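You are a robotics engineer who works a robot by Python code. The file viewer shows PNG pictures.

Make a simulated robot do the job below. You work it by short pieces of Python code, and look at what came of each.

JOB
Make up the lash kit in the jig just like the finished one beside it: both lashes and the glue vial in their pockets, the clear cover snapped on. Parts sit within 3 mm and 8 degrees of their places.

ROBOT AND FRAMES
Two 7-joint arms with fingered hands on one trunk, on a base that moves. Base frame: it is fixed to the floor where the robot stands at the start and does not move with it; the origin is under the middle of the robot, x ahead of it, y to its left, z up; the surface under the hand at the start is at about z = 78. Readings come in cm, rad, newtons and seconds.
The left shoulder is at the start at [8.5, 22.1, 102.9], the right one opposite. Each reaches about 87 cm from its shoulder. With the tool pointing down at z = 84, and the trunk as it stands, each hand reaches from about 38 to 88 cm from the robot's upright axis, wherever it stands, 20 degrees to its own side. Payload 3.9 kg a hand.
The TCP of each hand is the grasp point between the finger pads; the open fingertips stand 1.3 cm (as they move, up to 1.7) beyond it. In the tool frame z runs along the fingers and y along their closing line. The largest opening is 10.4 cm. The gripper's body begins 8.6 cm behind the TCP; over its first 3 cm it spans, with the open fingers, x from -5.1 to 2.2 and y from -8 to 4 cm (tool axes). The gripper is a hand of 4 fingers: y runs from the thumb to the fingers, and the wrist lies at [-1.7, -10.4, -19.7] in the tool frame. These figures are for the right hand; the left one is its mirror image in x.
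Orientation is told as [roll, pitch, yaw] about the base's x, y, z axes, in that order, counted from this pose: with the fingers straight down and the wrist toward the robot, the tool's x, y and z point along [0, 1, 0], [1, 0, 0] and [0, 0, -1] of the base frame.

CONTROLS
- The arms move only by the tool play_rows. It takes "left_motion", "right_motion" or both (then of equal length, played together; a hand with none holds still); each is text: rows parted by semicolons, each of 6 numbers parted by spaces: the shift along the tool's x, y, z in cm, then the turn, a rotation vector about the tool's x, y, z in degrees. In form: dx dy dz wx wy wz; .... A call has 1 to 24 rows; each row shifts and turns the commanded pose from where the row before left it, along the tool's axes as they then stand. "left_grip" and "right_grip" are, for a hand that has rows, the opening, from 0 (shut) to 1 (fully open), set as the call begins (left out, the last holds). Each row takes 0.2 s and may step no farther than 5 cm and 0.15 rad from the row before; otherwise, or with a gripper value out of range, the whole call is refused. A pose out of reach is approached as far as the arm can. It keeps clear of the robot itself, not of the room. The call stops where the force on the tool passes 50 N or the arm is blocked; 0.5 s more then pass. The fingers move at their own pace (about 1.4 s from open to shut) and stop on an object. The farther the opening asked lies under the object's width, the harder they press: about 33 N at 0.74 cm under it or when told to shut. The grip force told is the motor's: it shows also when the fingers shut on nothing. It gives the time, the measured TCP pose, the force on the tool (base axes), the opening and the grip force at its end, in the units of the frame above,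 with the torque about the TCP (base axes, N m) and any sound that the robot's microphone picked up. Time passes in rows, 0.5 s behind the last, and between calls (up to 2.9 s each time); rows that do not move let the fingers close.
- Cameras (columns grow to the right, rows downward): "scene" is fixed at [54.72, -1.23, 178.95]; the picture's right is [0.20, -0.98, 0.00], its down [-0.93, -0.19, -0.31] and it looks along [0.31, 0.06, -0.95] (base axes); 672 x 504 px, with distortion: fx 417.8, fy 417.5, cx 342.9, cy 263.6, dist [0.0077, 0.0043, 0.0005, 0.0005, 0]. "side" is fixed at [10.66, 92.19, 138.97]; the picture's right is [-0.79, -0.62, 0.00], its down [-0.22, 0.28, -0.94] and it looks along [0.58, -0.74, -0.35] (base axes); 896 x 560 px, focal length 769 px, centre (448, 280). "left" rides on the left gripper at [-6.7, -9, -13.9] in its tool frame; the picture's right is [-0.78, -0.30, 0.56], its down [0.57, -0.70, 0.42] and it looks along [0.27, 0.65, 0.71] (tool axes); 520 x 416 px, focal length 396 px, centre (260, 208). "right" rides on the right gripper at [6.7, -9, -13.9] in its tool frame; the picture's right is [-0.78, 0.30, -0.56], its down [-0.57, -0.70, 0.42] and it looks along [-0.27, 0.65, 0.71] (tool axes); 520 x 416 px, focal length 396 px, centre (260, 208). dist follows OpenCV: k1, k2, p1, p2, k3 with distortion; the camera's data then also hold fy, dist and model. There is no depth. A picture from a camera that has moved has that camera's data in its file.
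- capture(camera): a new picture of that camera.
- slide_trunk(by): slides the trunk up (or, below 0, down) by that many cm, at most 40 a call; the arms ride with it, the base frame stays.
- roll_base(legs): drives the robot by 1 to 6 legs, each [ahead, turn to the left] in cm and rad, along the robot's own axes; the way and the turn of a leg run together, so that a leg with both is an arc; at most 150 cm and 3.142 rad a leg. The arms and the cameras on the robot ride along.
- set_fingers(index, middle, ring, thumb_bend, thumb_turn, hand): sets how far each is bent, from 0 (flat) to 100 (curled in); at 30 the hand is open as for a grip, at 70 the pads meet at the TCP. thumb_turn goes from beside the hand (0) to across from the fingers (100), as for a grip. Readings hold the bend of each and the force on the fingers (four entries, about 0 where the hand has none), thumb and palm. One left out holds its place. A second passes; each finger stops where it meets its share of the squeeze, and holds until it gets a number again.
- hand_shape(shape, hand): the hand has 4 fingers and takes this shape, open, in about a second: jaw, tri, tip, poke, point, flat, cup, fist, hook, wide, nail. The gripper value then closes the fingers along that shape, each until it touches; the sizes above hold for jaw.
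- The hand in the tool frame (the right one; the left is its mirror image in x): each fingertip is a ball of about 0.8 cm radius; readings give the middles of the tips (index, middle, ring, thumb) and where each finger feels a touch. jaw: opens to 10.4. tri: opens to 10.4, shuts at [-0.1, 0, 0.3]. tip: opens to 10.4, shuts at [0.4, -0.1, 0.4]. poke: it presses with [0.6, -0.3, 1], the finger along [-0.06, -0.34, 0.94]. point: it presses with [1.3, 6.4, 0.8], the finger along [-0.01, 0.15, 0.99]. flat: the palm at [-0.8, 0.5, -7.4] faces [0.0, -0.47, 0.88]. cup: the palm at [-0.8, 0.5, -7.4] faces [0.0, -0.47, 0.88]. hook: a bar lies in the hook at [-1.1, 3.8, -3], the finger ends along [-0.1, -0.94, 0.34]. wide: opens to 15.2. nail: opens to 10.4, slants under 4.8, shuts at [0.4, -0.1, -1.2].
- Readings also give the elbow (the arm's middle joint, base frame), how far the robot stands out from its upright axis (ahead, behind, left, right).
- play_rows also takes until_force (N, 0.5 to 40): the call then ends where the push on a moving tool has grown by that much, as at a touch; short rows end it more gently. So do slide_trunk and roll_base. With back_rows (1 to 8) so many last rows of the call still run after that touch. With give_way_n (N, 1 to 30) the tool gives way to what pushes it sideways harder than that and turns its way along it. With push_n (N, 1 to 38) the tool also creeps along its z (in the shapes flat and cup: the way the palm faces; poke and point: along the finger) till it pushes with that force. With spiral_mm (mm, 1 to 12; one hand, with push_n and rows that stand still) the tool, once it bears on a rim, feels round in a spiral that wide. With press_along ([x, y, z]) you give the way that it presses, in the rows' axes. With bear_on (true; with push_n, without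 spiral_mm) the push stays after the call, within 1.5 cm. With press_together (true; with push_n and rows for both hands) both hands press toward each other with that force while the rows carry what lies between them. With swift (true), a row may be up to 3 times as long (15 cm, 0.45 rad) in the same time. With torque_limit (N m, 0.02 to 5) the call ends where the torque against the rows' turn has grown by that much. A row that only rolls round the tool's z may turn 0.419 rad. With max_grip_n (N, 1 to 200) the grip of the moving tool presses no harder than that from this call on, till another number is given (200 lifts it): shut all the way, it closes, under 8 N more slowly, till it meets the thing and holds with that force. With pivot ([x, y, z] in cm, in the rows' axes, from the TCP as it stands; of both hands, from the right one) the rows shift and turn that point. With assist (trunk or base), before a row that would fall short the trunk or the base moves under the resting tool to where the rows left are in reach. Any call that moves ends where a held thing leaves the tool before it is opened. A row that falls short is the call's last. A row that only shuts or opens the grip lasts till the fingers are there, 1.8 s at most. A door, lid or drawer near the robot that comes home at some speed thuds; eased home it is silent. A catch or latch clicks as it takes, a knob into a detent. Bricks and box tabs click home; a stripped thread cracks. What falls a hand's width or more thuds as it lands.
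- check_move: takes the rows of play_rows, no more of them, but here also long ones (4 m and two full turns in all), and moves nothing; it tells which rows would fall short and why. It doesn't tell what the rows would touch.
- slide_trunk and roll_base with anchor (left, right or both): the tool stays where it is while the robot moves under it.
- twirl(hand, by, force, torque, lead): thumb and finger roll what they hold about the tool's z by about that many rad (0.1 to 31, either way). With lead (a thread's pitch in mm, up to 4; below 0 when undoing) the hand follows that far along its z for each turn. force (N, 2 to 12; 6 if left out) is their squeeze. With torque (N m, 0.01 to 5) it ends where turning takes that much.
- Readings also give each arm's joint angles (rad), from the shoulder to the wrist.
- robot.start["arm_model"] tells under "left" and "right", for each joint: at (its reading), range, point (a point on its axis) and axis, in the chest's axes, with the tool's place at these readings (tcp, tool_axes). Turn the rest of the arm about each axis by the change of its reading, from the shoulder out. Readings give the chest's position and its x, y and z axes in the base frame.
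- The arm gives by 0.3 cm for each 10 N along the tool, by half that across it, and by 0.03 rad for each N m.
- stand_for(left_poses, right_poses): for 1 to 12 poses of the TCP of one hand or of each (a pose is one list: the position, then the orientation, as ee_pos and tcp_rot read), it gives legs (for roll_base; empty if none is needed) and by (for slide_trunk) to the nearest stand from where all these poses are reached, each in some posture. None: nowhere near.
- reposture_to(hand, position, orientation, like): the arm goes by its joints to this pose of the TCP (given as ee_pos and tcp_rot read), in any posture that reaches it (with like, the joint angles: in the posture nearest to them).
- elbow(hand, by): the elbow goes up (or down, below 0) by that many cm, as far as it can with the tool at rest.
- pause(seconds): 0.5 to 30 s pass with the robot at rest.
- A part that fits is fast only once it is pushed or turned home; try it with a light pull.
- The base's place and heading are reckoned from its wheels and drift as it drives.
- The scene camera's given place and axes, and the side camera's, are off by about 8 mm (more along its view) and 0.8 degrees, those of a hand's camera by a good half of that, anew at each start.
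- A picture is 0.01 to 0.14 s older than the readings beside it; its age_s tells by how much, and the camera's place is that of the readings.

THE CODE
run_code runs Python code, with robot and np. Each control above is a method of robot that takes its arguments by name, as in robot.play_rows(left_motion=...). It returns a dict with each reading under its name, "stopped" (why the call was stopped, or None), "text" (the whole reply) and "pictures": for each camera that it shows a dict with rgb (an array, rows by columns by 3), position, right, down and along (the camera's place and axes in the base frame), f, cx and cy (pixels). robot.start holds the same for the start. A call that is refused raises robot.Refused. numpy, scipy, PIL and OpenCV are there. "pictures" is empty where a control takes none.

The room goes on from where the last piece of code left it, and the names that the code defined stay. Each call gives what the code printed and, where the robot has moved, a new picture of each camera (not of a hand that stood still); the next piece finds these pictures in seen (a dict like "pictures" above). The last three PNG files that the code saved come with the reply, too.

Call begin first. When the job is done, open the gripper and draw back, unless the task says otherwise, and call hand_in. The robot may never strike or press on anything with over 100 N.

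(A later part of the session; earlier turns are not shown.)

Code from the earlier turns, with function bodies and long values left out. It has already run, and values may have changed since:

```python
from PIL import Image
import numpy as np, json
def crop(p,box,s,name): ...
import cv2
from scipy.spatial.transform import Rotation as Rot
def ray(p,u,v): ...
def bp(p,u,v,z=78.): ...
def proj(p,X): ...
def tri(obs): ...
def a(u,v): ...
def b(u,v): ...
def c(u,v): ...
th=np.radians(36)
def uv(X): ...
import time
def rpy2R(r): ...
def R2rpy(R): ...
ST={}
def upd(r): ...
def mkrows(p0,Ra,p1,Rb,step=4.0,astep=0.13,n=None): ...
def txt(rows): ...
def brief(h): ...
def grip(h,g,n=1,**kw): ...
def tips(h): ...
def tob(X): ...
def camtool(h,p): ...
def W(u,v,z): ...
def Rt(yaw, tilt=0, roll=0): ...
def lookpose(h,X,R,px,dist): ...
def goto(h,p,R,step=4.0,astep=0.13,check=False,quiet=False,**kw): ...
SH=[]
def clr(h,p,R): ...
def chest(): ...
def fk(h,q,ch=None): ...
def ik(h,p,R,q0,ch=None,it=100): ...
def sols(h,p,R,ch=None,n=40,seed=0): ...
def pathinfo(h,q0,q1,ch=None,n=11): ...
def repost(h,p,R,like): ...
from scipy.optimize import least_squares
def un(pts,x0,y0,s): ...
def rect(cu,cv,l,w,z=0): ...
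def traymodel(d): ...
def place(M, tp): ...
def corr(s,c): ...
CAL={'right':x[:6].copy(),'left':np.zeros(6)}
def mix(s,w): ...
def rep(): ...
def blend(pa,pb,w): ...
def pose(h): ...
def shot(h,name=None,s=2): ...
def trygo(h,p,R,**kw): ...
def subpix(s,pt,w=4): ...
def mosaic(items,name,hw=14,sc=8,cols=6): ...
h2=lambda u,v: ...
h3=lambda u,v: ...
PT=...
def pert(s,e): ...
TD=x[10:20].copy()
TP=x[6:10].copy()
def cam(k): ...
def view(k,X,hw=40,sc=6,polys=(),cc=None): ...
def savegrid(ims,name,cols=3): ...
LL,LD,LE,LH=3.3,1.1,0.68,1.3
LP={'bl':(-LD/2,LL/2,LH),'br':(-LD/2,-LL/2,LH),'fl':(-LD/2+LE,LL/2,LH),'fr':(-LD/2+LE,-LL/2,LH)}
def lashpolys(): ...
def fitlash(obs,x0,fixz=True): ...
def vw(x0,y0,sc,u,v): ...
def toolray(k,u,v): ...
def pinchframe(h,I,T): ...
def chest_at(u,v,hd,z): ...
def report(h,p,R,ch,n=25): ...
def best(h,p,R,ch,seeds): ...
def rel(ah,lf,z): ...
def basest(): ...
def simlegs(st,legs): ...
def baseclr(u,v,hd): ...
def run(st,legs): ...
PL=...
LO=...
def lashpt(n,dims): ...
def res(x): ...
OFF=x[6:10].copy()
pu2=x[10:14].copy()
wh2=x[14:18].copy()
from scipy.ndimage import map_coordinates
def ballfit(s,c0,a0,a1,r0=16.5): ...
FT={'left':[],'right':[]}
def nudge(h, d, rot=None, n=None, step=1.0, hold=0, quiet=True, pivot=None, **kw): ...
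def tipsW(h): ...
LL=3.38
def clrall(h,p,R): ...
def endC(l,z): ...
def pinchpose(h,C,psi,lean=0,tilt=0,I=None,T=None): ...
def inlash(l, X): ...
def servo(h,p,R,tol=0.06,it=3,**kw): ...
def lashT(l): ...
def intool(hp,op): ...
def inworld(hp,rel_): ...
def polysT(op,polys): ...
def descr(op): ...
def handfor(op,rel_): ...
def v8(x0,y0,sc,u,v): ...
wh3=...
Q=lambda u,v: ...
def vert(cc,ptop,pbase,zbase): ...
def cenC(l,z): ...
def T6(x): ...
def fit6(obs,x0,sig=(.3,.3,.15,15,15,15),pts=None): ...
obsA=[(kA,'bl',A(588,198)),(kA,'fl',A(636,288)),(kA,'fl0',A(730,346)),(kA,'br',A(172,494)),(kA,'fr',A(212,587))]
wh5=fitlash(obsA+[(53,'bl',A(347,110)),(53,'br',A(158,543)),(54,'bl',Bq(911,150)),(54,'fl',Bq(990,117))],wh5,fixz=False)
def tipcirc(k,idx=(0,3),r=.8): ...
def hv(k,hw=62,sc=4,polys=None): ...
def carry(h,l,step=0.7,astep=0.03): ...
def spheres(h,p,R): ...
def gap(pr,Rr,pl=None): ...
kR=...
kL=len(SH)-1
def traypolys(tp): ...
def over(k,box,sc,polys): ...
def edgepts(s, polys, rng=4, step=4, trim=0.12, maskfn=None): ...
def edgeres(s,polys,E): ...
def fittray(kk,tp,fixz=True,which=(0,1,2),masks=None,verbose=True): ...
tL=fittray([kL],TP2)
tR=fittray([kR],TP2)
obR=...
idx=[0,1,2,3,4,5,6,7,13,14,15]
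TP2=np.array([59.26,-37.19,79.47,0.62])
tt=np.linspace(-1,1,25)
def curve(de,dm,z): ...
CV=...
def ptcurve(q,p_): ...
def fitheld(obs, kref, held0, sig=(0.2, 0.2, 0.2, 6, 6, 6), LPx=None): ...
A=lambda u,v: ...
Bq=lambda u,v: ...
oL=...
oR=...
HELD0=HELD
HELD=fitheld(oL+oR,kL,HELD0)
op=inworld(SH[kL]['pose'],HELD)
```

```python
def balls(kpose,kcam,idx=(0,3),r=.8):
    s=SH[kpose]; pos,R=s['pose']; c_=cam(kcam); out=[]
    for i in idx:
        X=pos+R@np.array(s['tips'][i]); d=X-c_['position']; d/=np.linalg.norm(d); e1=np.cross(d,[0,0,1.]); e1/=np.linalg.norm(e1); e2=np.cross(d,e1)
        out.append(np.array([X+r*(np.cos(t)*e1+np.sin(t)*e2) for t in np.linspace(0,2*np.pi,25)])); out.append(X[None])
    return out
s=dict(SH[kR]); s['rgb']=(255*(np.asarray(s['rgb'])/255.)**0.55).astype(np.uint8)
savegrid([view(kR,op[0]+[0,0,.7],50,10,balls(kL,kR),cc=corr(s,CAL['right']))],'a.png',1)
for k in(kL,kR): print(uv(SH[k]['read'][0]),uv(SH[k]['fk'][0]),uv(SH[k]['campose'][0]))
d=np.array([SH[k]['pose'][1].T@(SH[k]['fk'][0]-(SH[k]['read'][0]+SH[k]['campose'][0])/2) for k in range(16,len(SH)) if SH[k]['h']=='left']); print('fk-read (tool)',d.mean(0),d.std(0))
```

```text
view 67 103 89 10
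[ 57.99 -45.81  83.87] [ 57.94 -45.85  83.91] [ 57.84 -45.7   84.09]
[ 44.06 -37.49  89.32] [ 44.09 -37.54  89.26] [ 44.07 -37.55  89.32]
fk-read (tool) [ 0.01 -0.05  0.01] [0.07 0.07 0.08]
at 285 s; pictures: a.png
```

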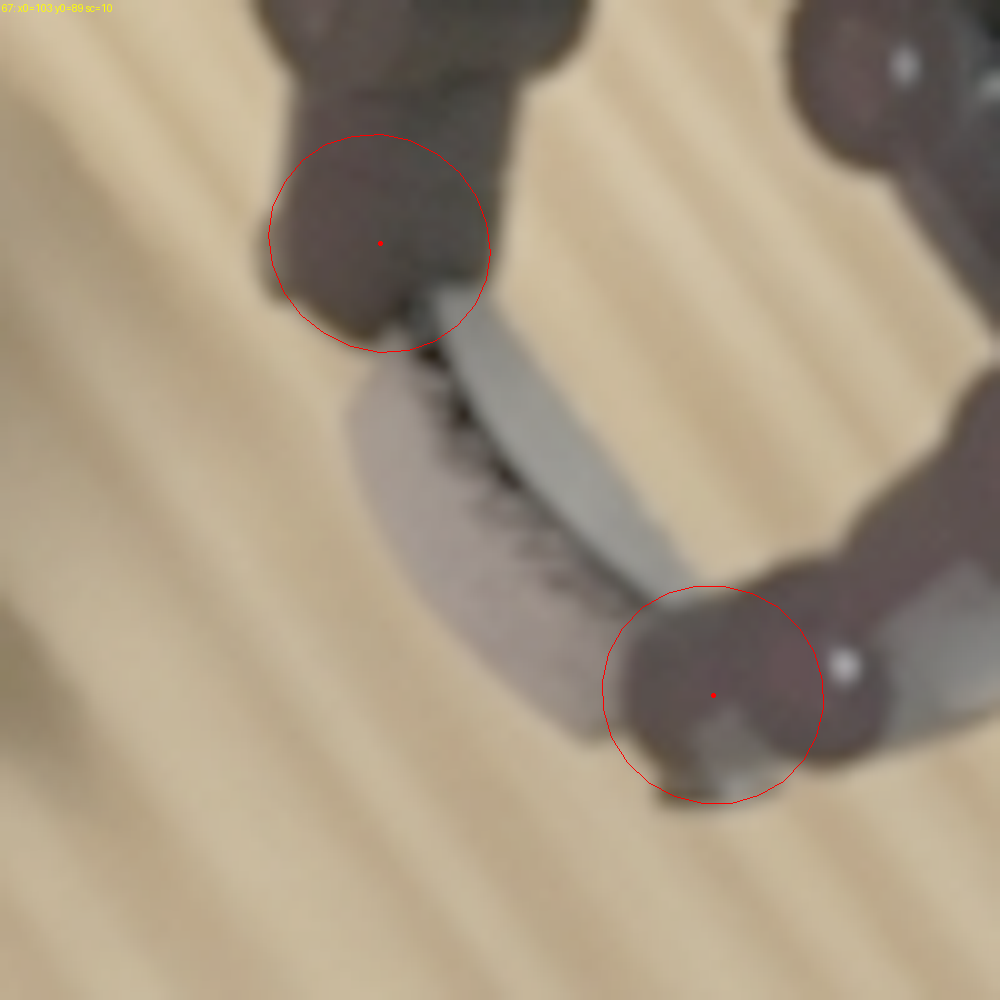

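```python
A=lambda u,v:v8(323,202,8,u,v); Bq=lambda u,v:v8(306,234,8,u-768,v)
LO['wh3']=[(40,'br',A(200,187)),(40,'fr',A(155,275)),(40,'bl',A(652,320)),(40,'fl',A(612,425)),(40,'bl0',A(714,402)),(40,'fl0',A(672,492)),(41,'br',Bq(858,396)),(41,'fr',Bq(897,475)),(41,'bl',Bq(1295,134)),(41,'fl',Bq(1340,228)),(41,'fl0',Bq(1412,280))]
A=lambda u,v:v8(248,265,7,u,v); Bq=lambda u,v:v8(250,278,7,u-700,v)
LO['wh5']=obsA+[(53,'bl',A(347,110)),(53,'br',A(158,543)),(54,'bl',Bq(911,150)),(54,'fl',Bq(990,117))]
lnames=['pu','wh','wh3','wh5']; l0=np.r_[pu2,wh2,wh3,wh5]
tfit={kL:fittray([kL],TP2),65:fittray([65],TP2),kR:fittray([kR],TP2),32:fittray([32],TP2)}
for k in(2,3,4,5,6): tfit[k]=fittray([k],TP)
EE={k:[e for e in edgepts(cam(k),traypolys(t)[:3],2) if e[3]>4] for k,t in tfit.items()}
pn1=list(PT); 
ks=sorted(set(EE)|{k for o in PT.values() for k in o}|{k for o in PL.values() for k in o}|{k for l in LO.values() for k,_,_ in l})
X1=np.array([uv(tri([(cam(k),*p_) for k,p_ in PT[n].items()])[0]) for n in pn1])
def unpack(x):
    i=0;o={}
    for n,m in[('cL',6),('cR',6),('td',10),('t1',4),('t2',4),('off',4),('l',16),('dims',3),('grow',2),('X',3*len(pn1)),('E',6*len(ks))]: o[n]=x[i:i+m]; i+=m
    return o
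def res(x):
    o=unpack(x); E=o['E'].reshape(-1,6); Xp=o['X'].reshape(-1,3); out=[]
    cams={k:corr(pert(SH[k],E[i]),o['cL'] if SH[k]['h']=='left' else o['cR']) for i,k in enumerate(ks)}
    for k,Ek in EE.items():
        M=place(traymodel(o['td']),o['t1'] if k<15 else o['t2']); pol=[np.vstack([M[i:i+4],M[i:i+1]]) for i in(0,4,8)]
        r_=edgeres(cams[k],pol,Ek)-o['grow'][0 if SH[k]['h']=='left' else 1]; out.append(np.sign(r_)*np.sqrt(2*(np.sqrt(1+(r_/.3)**2)-1))*.3/0.6)
    for j,n in enumerate(pn1):
        for k,p_ in PT[n].items(): out.append((proj(cams[k],W(*Xp[j]))[0]-p_)/0.5)
        if n in PL:
            X=place((Xp[j]-[98,-58,0])[None],[98+o['off'][0],-58+o['off'][1],o['off'][2],o['off'][3]])
            for k,p_ in PL[n].items(): out.append((proj(cams[k],X)[0]-p_)/0.5)
    z=lambda n:Xp[pn1.index(n),2]
    out.append(np.array([z('pbb')-z('pfb'),z('pbb')-z('pbf'),z('pbb')-z('pff'),z('jig1')-z('jig2'),z('gr')-z('tc')])/0.05)
    for i,l in enumerate(lnames):
        lp=o['l'][4*i:4*i+4]
        for k,n,p_ in LO[l]: out.append((proj(cams[k],place(lashpt(n,o['dims']),lp))[0]-p_)/0.6)
        out.append([(lp[2]-z('gr')-o['off'][2])/0.05])
    out.append([o['off'][2]/0.07,(o['t2'][2]-o['t1'][2])/0.06,(o['t2'][3]-o['t1'][3]-o['off'][3])/.1,(o['td'][8]-12.02)/.01,(o['td'][9]-5.33)/.01])
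    for h,c_,sg in(('left',o['cL'],-1),('right',o['cR'],1)):
        d=np.mean([bf[:2]-proj(corr(SH[k],c_),SH[k]['pose'][0]+SH[k]['pose'][1]@t)[0] for k,t,bf in (FT[h][:3] if h=='left' else FT[h])],0)
        out.append((d-[sg*1.0,-1.0])/1.0); out.append(c_[:3]/[.4,.4,.6]); out.append(c_[3:]/0.5)
    out.append((E/np.array([[.05,.05,.05,.07,.07,.07] if k>=10 else [.065,.065,.065,.08,.08,.08] for k in ks])).ravel())
    return np.concatenate(out)
t0=time.time()
f=least_squares(res,np.r_[CAL['left'],CAL['right'],TD,TP,TP2,OFF,l0,LL,LE,LH,0,0,X1.ravel(),np.zeros(6*len(ks))],max_nfev=12)
o=unpack(f.x); sd=unpack(np.sqrt(np.diag(np.linalg.inv(f.jac.T@f.jac))))
for n in['cL','cR','td','t1','t2','off','l','dims','grow']: print(n,o[n],'±',sd[n][:6])
print(dict(zip(pn1,np.round(o['X'].reshape(-1,3),2).tolist()))); print((f.fun**2).sum(),len(f.fun)-len(f.x),time.time()-t0); print(np.c_[ks,o['E'].reshape(-1,6)][-9:])
```

```text
tray [68] [ 59.29 -37.21  79.47   0.6 ] n 109 rms 0.86
tray [65] [ 59.14 -37.06  79.47   1.1 ] n 41 rms 0.79
tray [67] [ 59.23 -37.16  79.47   0.57] n 71 rms 0.28
tray [32] [ 59.28 -37.18  79.47   0.83] n 16 rms 0.17
tray [2] [ 58.43 -36.98  79.61   0.29] n 122 rms 0.34
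tray [3] [ 58.37 -37.05  79.61   0.38] n 114 rms 0.41
tray [4] [ 58.34 -36.95  79.61   0.36] n 94 rms 0.45
tray [5] [ 58.43 -36.98  79.61   0.23] n 113 rms 0.60
tray [6] [ 58.35 -36.97  79.61   0.27] n 116 rms 0.56
cL [ 0.17 -0.25  0.91  0.24 -0.16  0.33] ± [0.06 0.06 0.07 0.15 0.14 0.14]
cR [-0.1  -0.    0.07  0.1   0.21  0.65] ± [0.05 0.05 0.07 0.1  0.1  0.09]
td [  2.8  113.88   3.52   1.34   0.   117.07   4.34   1.22  12.02   5.33] ± [ 0.01 50.38  0.03  0.03  0.01 50.38]
t1 [  59.13 -152.57   79.54    0.34] ± [ 0.35 50.38  0.07  0.1 ]
t2 [  60.67 -152.7    79.52    0.68] ± [ 0.67 50.38  0.07  0.15]
off [0.9  0.2  0.01 0.38] ± [0.07 0.06 0.06 0.16]
l [ 97.2  -71.17  78.06  36.69 107.31 -59.45  78.06 -26.85  85.07 -53.15  78.07  71.68  85.02 -52.72  78.06  74.89] ± [0.06 0.08 0.09 0.4  0.07 0.05]
dims [3.39 0.68 1.32] ± [0.02 0.01 0.02]
grow [0.15 0.06] ± [0.32 0.2 ]
{'pbb': [101.77, -64.91, 78.39], 'pfb': [93.79, -64.42, 78.4], 'pbf': [102.54, -50.89, 78.4], 'pff': [94.54, -50.43, 78.32], 'boss': [98.14, -57.66, 80.11], 'tc': [111.02, -76.6, 78.06], 'jig1': [66.2, -41.3, 79.1], 'jig2': [66.17, -32.58, 79.09], 'gr': [81.97, -56.16, 78.06]}
130.16215776894978 940 17.17224955558777
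[[32.   -0.02 -0.01 -0.01 -0.01  0.01  0.01]
 [40.    0.02 -0.01  0.01 -0.01 -0.01  0.02]
 [41.   -0.02  0.01 -0.01  0.01 -0.   -0.01]
 [52.    0.01  0.01  0.    0.   -0.   -0.  ]
 [53.   -0.02  0.01 -0.    0.    0.    0.  ]
 [54.    0.01 -0.02  0.01 -0.   -0.    0.  ]
 [65.    0.03 -0.03 -0.02 -0.   -0.02  0.01]
 [67.    0.03  0.02  0.03  0.01 -0.02  0.02]
 [68.   -0.05  0.02  0.01  0.    0.01  0.01]]
at 285 s; pictures: none, as the robot has not moved
```

```python
CAL['left']=o['cL'].copy(); CAL['right']=o['cR'].copy(); ZT=78.06
TD=np.array([2.8,-1.67,3.52,1.33,0,1.52,4.34,1.21,12.02,5.33]); TP2=np.array([59.30,-37.16,79.52,0.68])
pu2=o['l'][:4].copy()
HELD=fitheld(oL+oR,kL,HELD0); print('tips in lash',(np.array(ST['left_fingertips'])[[0,3]]-HELD[0])@HELD[1])
def pocket(n,dz=0):
    X=uv(place(np.array([[{'A':2.8,'B':-2.8}[n],-1.67-0.03,0]]),TP2)[0]); return np.array([X[0],X[1],TP2[2]+dz,90+TP2[3]])
print(pocket('B'))
p,R=handfor(lashT(pocket('B',0.4)),HELD); print(gap(*pose('right'),pl=(p,R)))
for dz in(2.0,0.45):
    ok=carry('left',pocket('B',dz),step=0.6)
    if not ok: break
def pair(which='B',hw=55,sc=6,ex=()):
    global kL,kR
    shot('right'); kR=len(SH)-1; shot('left'); kL=len(SH)-1
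    op=inworld(SH[kL]['pose'],HELD); print('held',descr(op)); pol=polysT(op,lashpolys())+traypolys(TP2)[:3]
    X=op[0]+[0,0,.5]
    savegrid([view(kR,X,hw,sc,pol),view(kL,X,hw,sc,pol),view(kR,X,hw,sc),view(kL,X,hw,sc)],'a.png',2)
pair()
```

```text
delta [-0.08  0.2  -0.08 -3.38 -1.75  0.6 ] sd [0.03 0.03 0.04 1.79 1.08 1.46] res [-0.69 -0.39 -0.62 -0.92 -0.59 -0.46 -0.37 -0.69  0.11 -0.5   0.13  0.12 -0.11 -0.1   0.65  0.13 -0.5  -0.79 -1.11 -0.95 -0.4   0.03 -1.1  -0.77 -0.68 -0.67 -1.54 -0.11
 -0.68 -0.27 -0.79 -0.76]
pose [ 57.86 -45.2   82.49  -3.43  -1.27  90.64]
tips in lash [[-0.14  2.18  1.12]
 [-0.15 -2.27  0.95]]
[ 56.52 -38.89  79.52  90.68]
hands 5.7 obst 4.9 low 87.3
left pos [68.96  1.4  82.96] uv [ 56.61 -39.4   82.96] rpy° [   0.23   -4.64 -133.56] F [0.4, -0.2, 0.9] w 2.67 g 2.4 elb uv [ 83.87  -7.02 104.94] stop None
  q [-0.197, 1.134, -0.157, 2.318, 1.541, -1.084, -0.846] ff [3.1, 0.0, 0.0, 0.1, 3.0, 0.1] [-0.83, 2.19, 0.51] [-0.06, -2.19, 0.31]
left pos [69.09  1.45 81.46] uv [ 56.75 -39.44  81.46] rpy° [   0.4    -4.98 -133.44] F [0.0, 0.1, -0.4] w 2.67 g 2.5 elb uv [ 83.51  -7.08 104.24] stop None
  q [-0.197, 1.115, -0.192, 2.292, 1.518, -1.063, -0.876] ff [3.1, 0.1, 0.0, 0.1, 3.1, 0.0] [-0.83, 2.19, 0.51] [-0.06, -2.19, 0.31]
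shot 69
shot 70
held [ 56.56 -38.84  80.01   0.06  -0.    90.73]
view 69 16 134 6
view 70 222 240 6
view 69 16 134 6
view 70 222 240 6
at 289 s; pictures: scene, left, side, a.png
```

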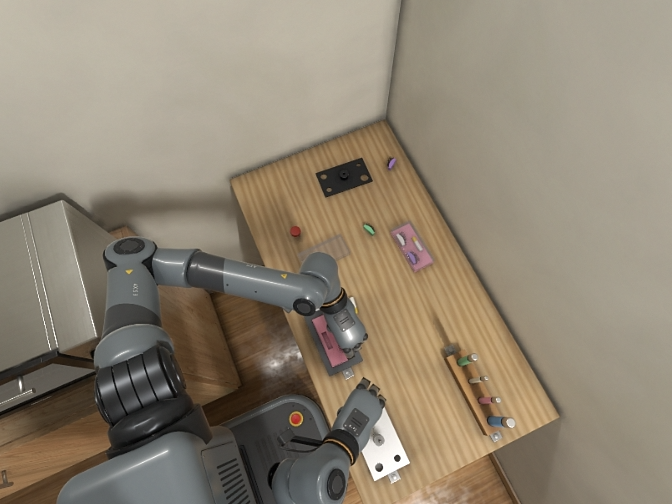

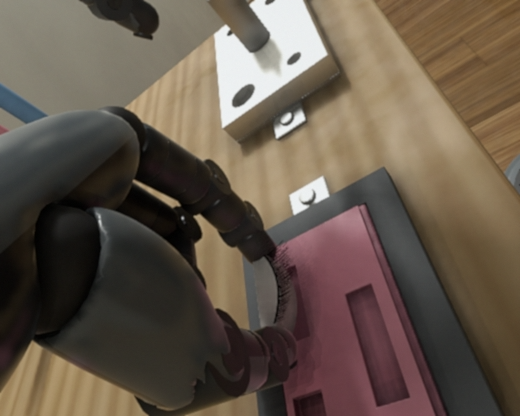

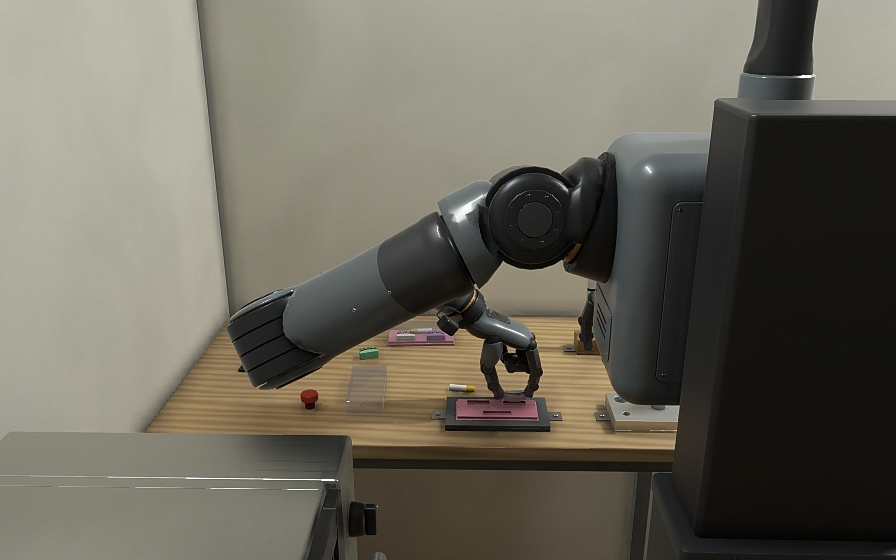

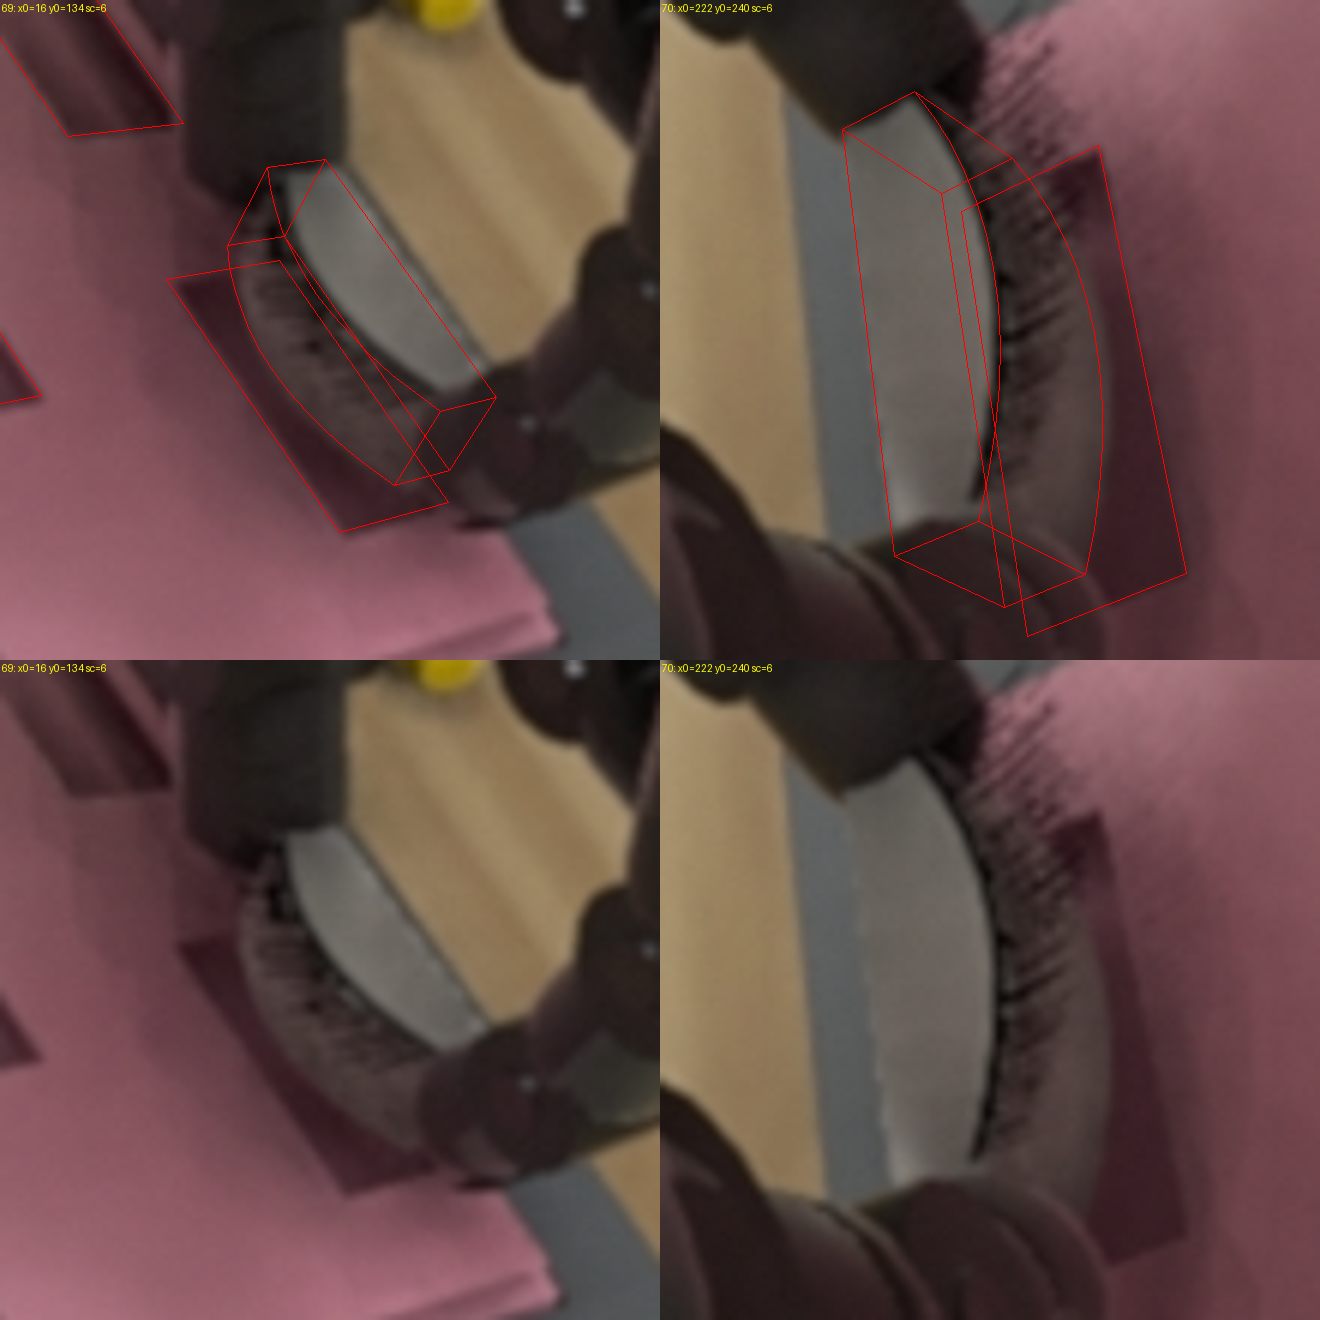

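```python
nudge('left',(-0.03,0,-0.3),n=3,hold=1)
r=nudge('left',(0,0,-0.6),step=0.03,until_force=1.5); print(r['stopped']); brief('left'); tips('left'); print(tipsW('left')[[0,3]])
pair(); tips('left'); print(ST['left_wrist_force'])
```

```text
stopped in row 7 (left hand): the force on the tool changed by as much as was asked; the commanded pose now lies on the row's line, as far along as the tool got
left pos [68.95  1.47 81.09] uv [ 56.65 -39.34  81.09] rpy° [   0.4    -4.98 -133.44] F [0.0, 0.6, -0.1] w 2.66 g 2.3 elb uv [ 83.21  -6.87 104.35] stop stopped in row 7 (left hand): the force on the tool changed by as much as was asked; the commanded pose now lies on the row's line, as far along as the tool got
left tip w 2.66 bend [59.0, 96.0, 98.0, 60.0, 100.0] tips [[-0.83, 2.19, 0.51], [1.03, -0.35, -5.09], [2.98, -0.72, -5.83], [-0.06, -2.19, 0.31]] ff [3.2, 0.0, 0.0, 0.0, 3.8, 0.1] g 2.3
[[ 54.33 -39.02  80.71]
 [ 58.78 -38.98  80.54]]
shot 71
shot 72
held [ 56.37 -38.79  79.59   0.02   0.    90.77]
view 71 15 140 6
view 72 222 240 6
view 71 15 140 6
view 72 222 240 6
left tip w 2.66 bend [59.0, 96.0, 98.0, 60.0, 100.0] tips [[-0.83, 2.19, 0.51], [1.03, -0.35, -5.09], [2.98, -0.72, -5.83], [-0.06, -2.19, 0.31]] ff [3.2, 0.0, 0.0, 0.0, 3.7, 0.1] g 2.8
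[0.0, -0.3, 0.9]
at 293 s; pictures: scene, left, side, a.png
```

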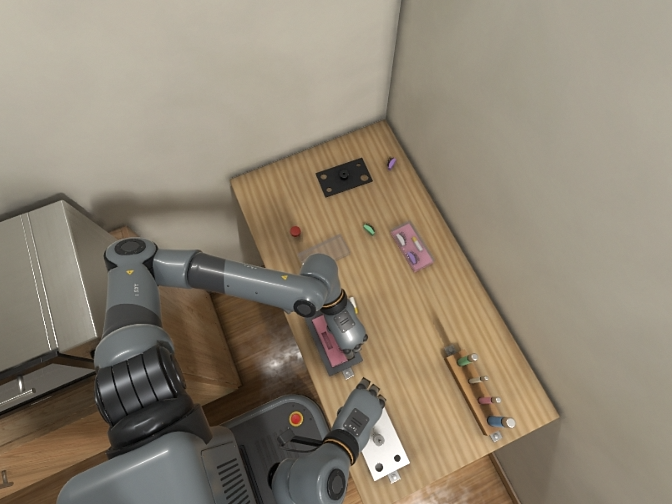

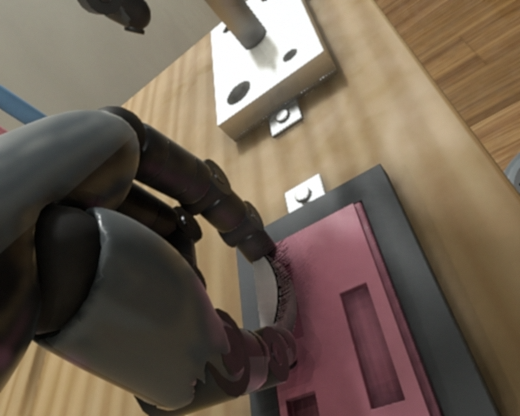

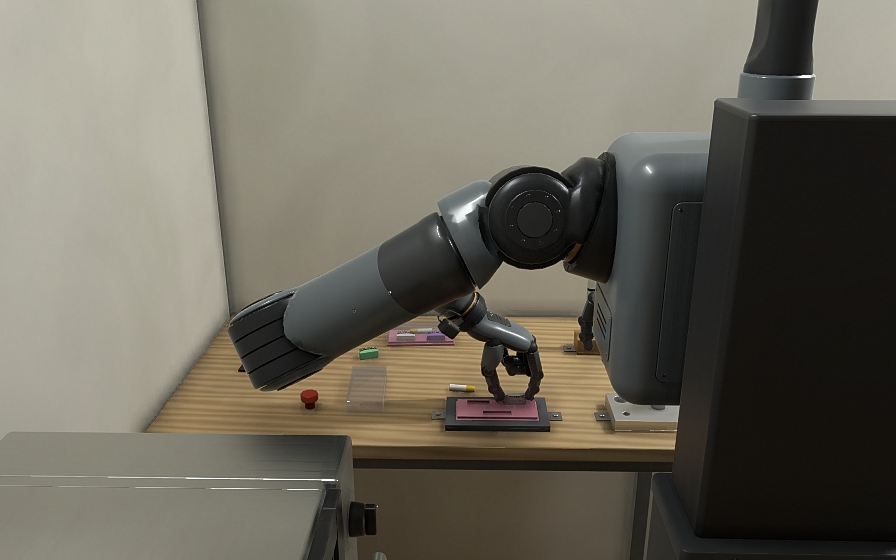

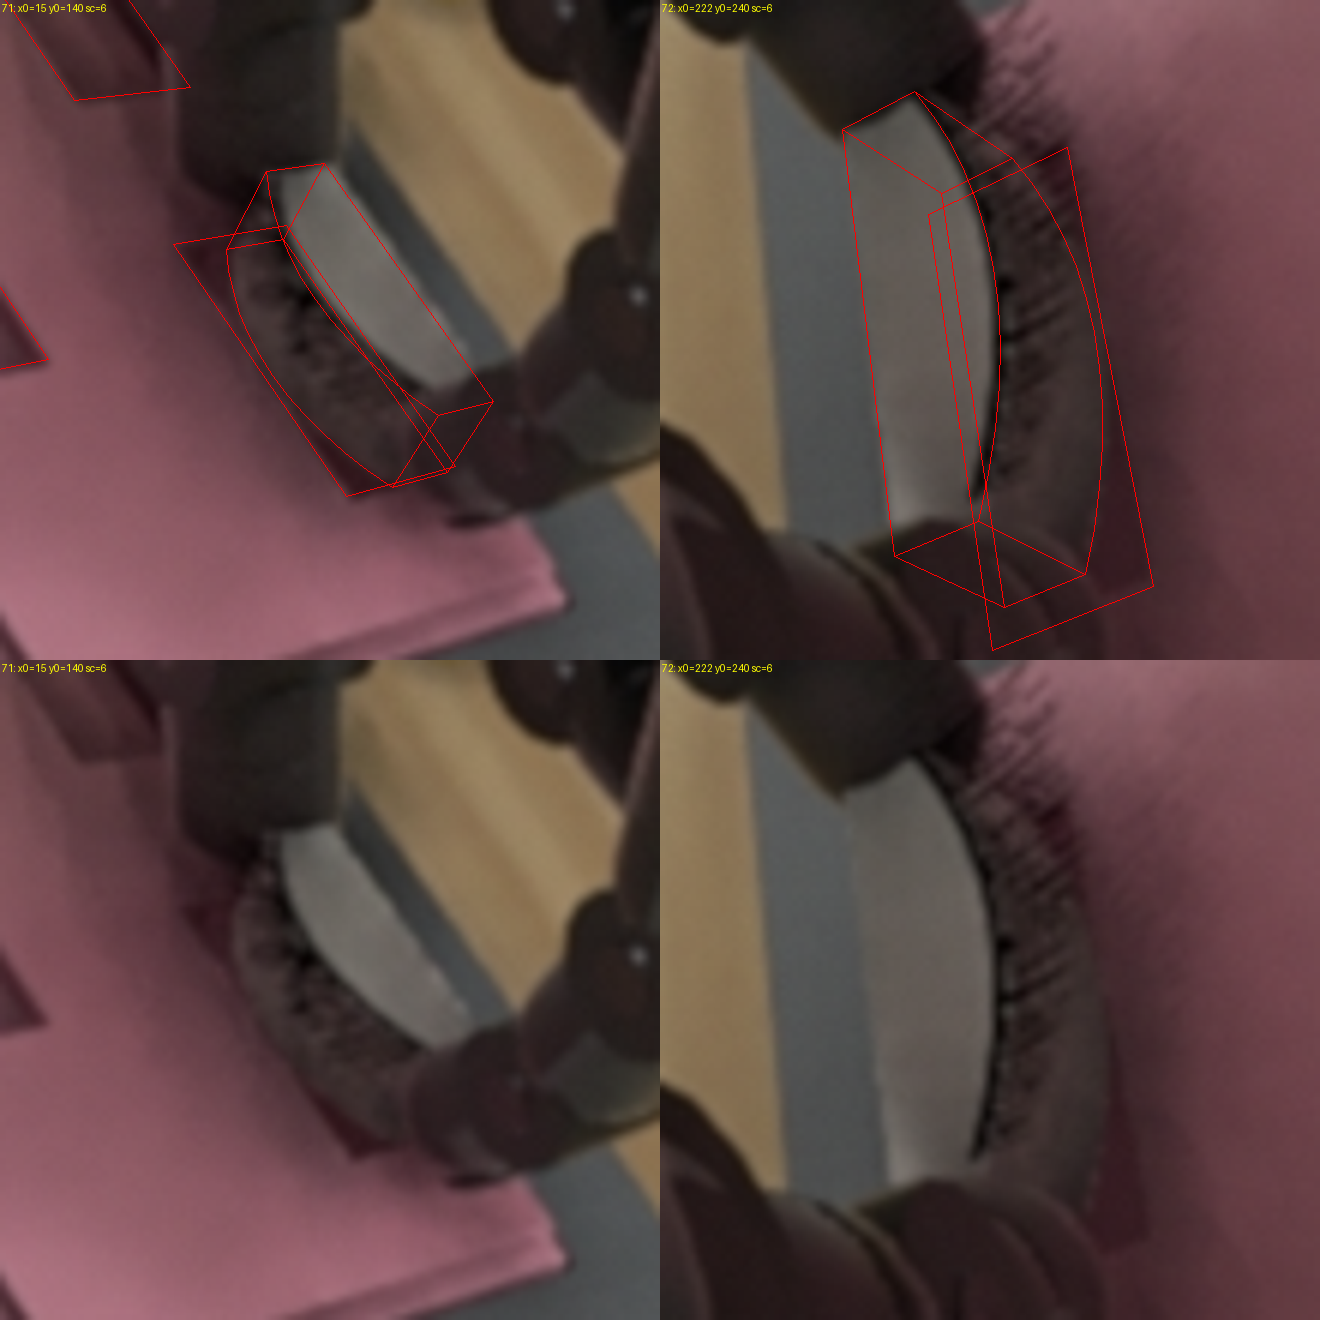

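```python
def intray(tp,op):
    Tt=(W(*tp[:3]),Rot.from_euler('z',th+np.radians(tp[3])).as_matrix()); p_,R_=intool(Tt,op); return np.r_[p_,Rot.from_matrix(R_).as_euler('xyz',degrees=True)]
mL=lambda c_: c_[0]>303 or c_[1]>392
for k in(70,72):
    t=fittray([k],TP2,masks={k:mL}); print(k,intray(t,inworld(SH[k]['pose'],HELD)))
Image.fromarray(over(kL,(230,190,440,416),5,traypolys(t))).save('a.png')
tR=fittray([kR],TP2,masks={kR:lambda c_: c_[0]<45})
A=lambda u,v:v8(15,140,6,u,v-660)
oR2=[(kR,'tb',A(*p_)) for p_ in[(340,830),(385,895),(430,958),(466,1010)]]+[(kR,'band',A(*p_)) for p_ in[(282,860),(300,925),(350,990),(410,1040)]]+[(kR,'bf',A(*p_)) for p_ in[(234,920),(243,980),(285,1052),(340,1112)]]
op=inworld(SH[kL]['pose'],HELD)
print([round(ptcurve(proj(cam(kR),op[0]+CV[n]@op[1].T),p_),1) for _,n,p_ in oR2]); print(intray(tR,op))
```

```text
tray [70] [ 59.33 -37.12  79.52   0.73] n 96 rms 0.22
70 [-2.8  -1.68  0.49  0.06 -0.   90.01]
tray [72] [ 59.25 -37.13  79.52   0.71] n 87 rms 0.22
72 [-2.91 -1.63  0.07  0.02  0.   90.06]
tray [71] [ 59.22 -37.15  79.52   0.38] n 43 rms 0.33
[np.float64(1.5), np.float64(1.3), np.float64(1.4), np.float64(1.2), np.float64(-0.9), np.float64(0.0), np.float64(-0.6), np.float64(-1.3), np.float64(-1.2), np.float64(-0.5), np.float64(-0.5), np.float64(0.2)]
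[-2.86 -1.62  0.07  0.02  0.   90.4 ]
at 293 s; pictures: a.png
```

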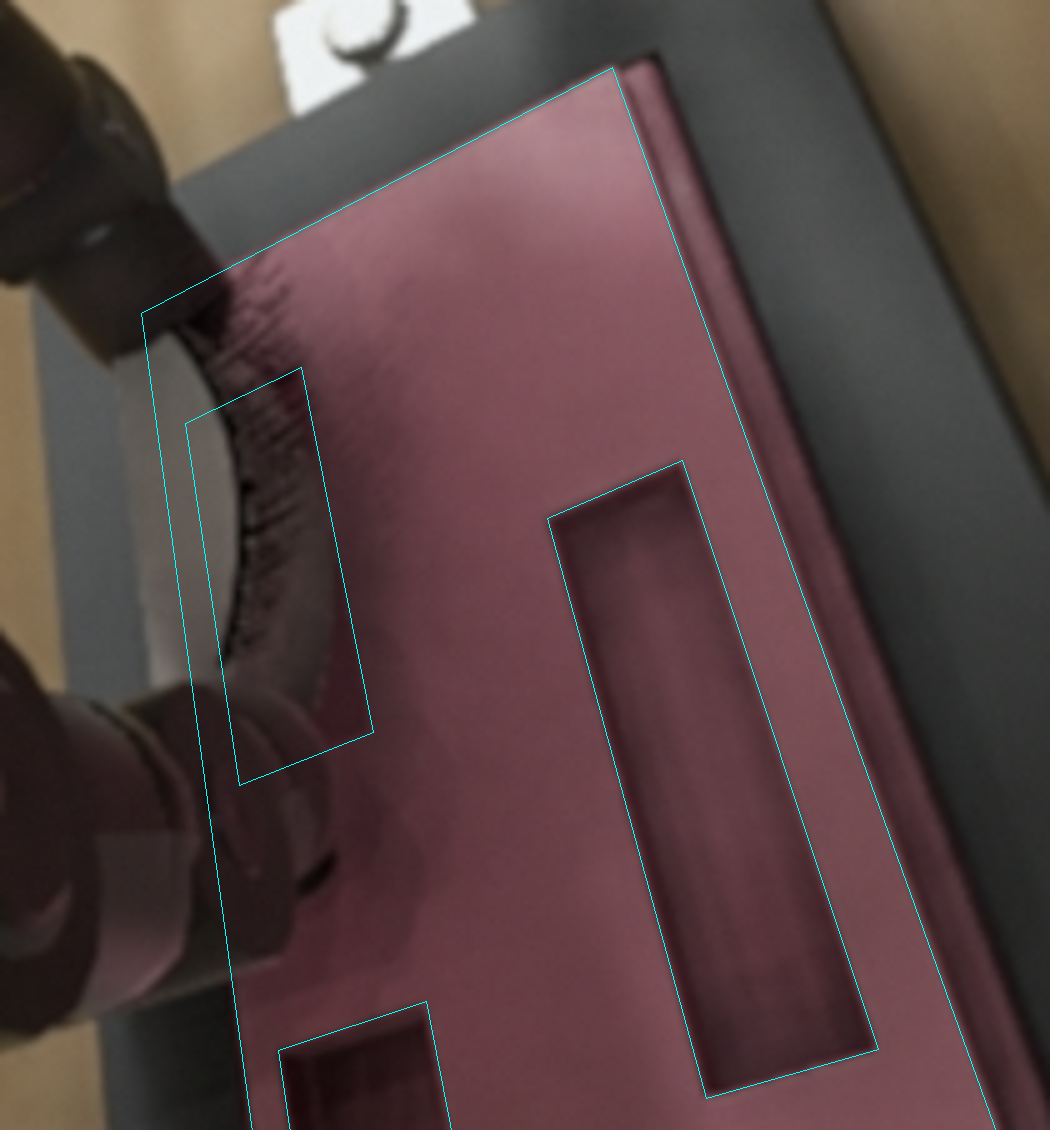

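```python
thumb=W(*tipsW('left')[3])
nudge('left',(0,0,0.15),n=1)
nudge('left',(0.05,-0.07,0),rot=(0,-2,0),pivot=thumb+[0,0,.15],n=3,hold=1)
r=nudge('left',(0,0,-0.4),step=0.025,until_force=1.8); print(r['stopped']); tips('left'); print(tipsW('left')[[0,3]])
pair(); print(ST['left_wrist_force'],ST['left_finger forces'])
t=fittray([kL],TP2,masks={kL:mL}); print(intray(t,inworld(SH[kL]['pose'],HELD)))
```

```text
stopped in row 9 (left hand): the force on the tool changed by as much as was asked; the commanded pose now lies on the row's line, as far along as the tool got
left tip w 2.66 bend [59.0, 96.0, 98.0, 60.0, 100.0] tips [[-0.83, 2.19, 0.51], [1.03, -0.35, -5.09], [2.98, -0.72, -5.83], [-0.06, -2.19, 0.31]] ff [3.2, 0.1, 0.0, 0.0, 3.7, 0.1] g 2.8
[[ 54.2  -39.07  80.56]
 [ 58.65 -39.03  80.51]]
shot 73
shot 74
held [ 56.37 -38.88  79.53  -1.47   0.21  90.76]
view 73 16 140 6
view 74 222 241 6
view 73 16 140 6
view 74 222 241 6
[0.5, -0.9, 1.1] [3.2, 0.0, 0.1, 0.0, 3.7, 0.0]
tray [74] [ 59.25 -37.13  79.52   0.72] n 89 rms 0.21
[-2.9  -1.71  0.01 -1.47  0.21 90.04]
at 298 s; pictures: scene, side, a.png
```

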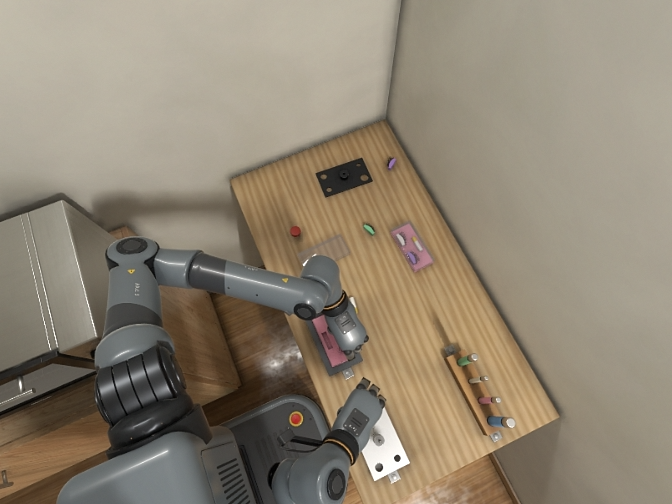

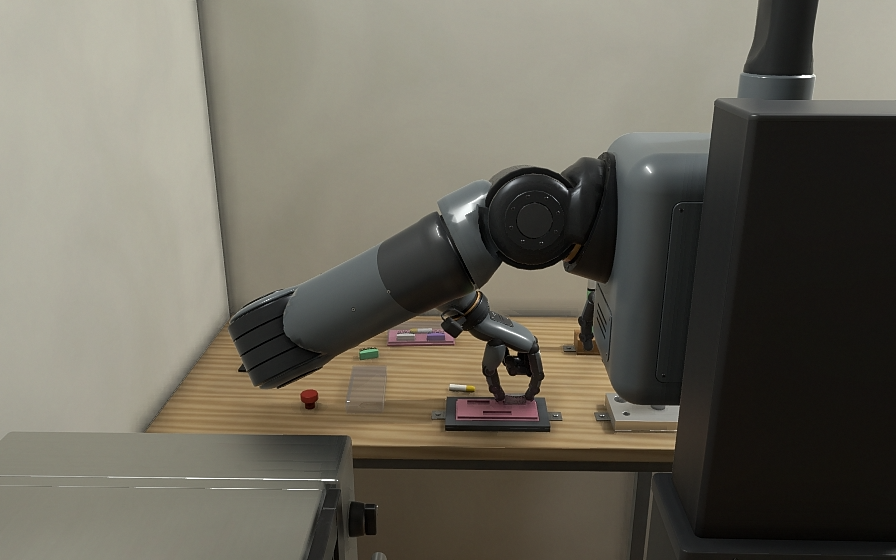

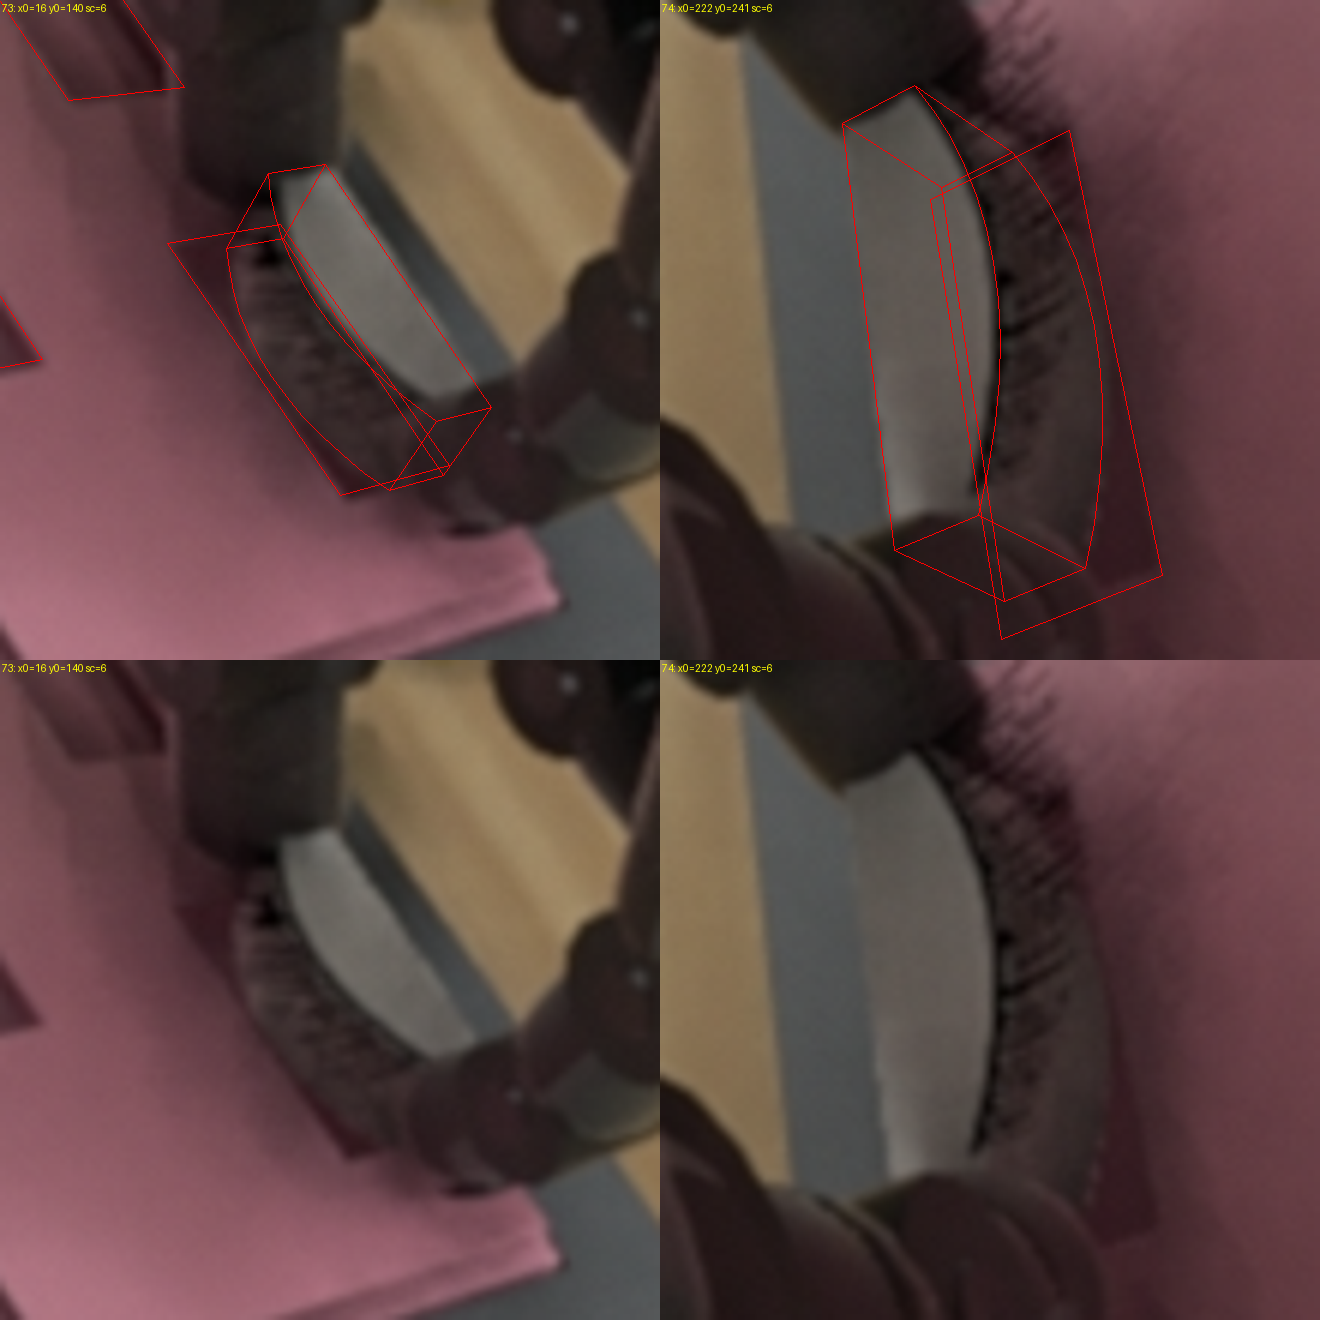

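```python
nudge('left',(0.08,0,0.0),n=2,hold=1)
shot('left'); kL=len(SH)-1; t=fittray([kL],TP2,masks={kL:mL}); print(intray(t,inworld(SH[kL]['pose'],HELD)),ST['left_wrist_force'],ST['left_finger forces'])
```

```text
shot 75
tray [75] [ 59.23 -37.15  79.52   0.66] n 85 rms 0.23
[-2.76 -1.66  0.04 -1.47  0.18 90.06] [0.5, 0.5, 0.3] [3.2, 0.0, 0.0, 0.1, 3.5, 0.0]
at 299 s; pictures: scene, side
```

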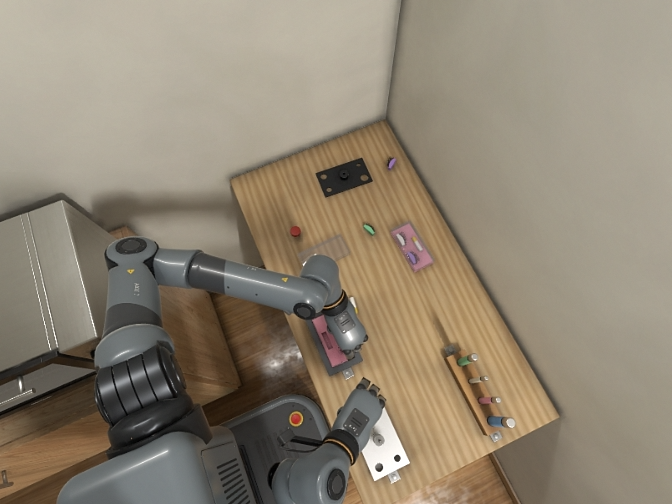

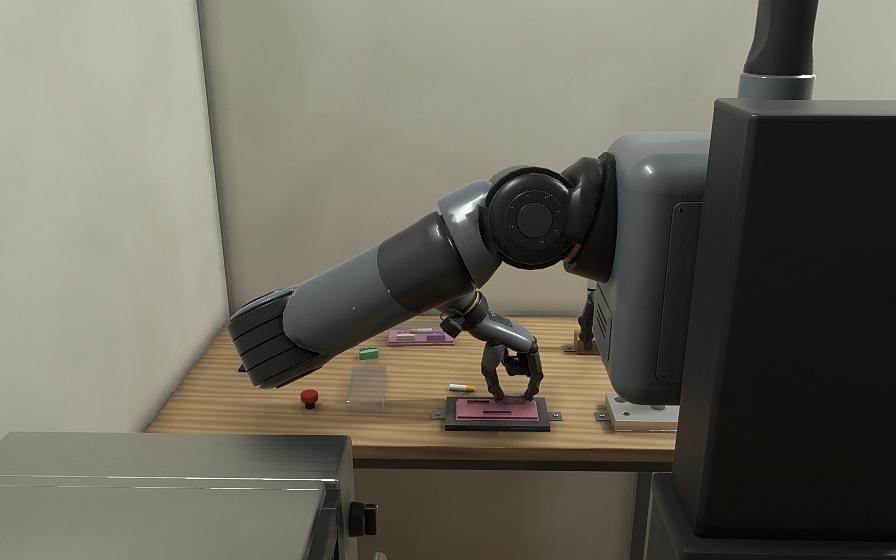

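```python
nudge('left',(-0.04,-0.03,-0.05),n=2,hold=1)
shot('left'); kL=len(SH)-1; t=fittray([kL],TP2,masks={kL:mL}); print(intray(t,inworld(SH[kL]['pose'],HELD)),ST['left_wrist_force'],ST['left_finger forces'])
r=grip('left',0.29,2); tips('left'); r=grip('left',0.39,3); tips('left'); print(r['text'][-200:])
shot('right'); kR=len(SH)-1; shot('left'); kL=len(SH)-1
pol=polysT(lashT(pocket('B',-0.4)),lashpolys())+traypolys(TP2)[:3]; X=W(*pocket('B',.4)[:3])
savegrid([view(kR,X,55,6,pol),view(kL,X,55,6,pol),view(kR,X,55,6),view(kL,X,55,6)],'a.png',2)
```

```text
shot 76
tray [76] [ 59.26 -37.16  79.52   0.73] n 92 rms 0.22
[-2.8  -1.77  0.   -1.44  0.2  90.03] [-1.6, 0.2, -0.8] [3.2, 0.0, 0.0, 0.0, 3.7, 0.1]
left tip w 2.69 bend [57.0, 96.0, 98.0, 59.0, 100.0] tips [[-0.88, 2.26, 0.55], [1.03, -0.35, -5.09], [2.98, -0.72, -5.83], [-0.02, -2.25, 0.29]] ff [0.2, 0.0, 0.0, 0.0, 1.1, 0.0] g 0.0
left tip w 4.17 bend [55.0, 93.0, 95.0, 54.0, 100.0] tips [[-0.92, 2.67, 0.4], [1.06, -0.31, -4.61], [2.94, -0.71, -5.45], [-0.08, -2.81, 0.34]] ff [0.1, 0.1, 0.0, 0.0, 0.2, 0.0] g 0.1
ing: [29.79, 19.51, -0.936]
stands out: [43.0, 23.9, 56.1, 37.6]
chest position: [29.6, 19.42, 117.67]
chest axes: [[0.592, -0.8059, 0.0], [0.8059, 0.592, -0.0001], [0.0001, 0.0, 1.0]]
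stops so far: 2
shot 77
shot 78
view 77 14 140 6
view 78 224 241 6
view 77 14 140 6
view 78 224 241 6
at 303 s; pictures: scene, left, side, a.png
```

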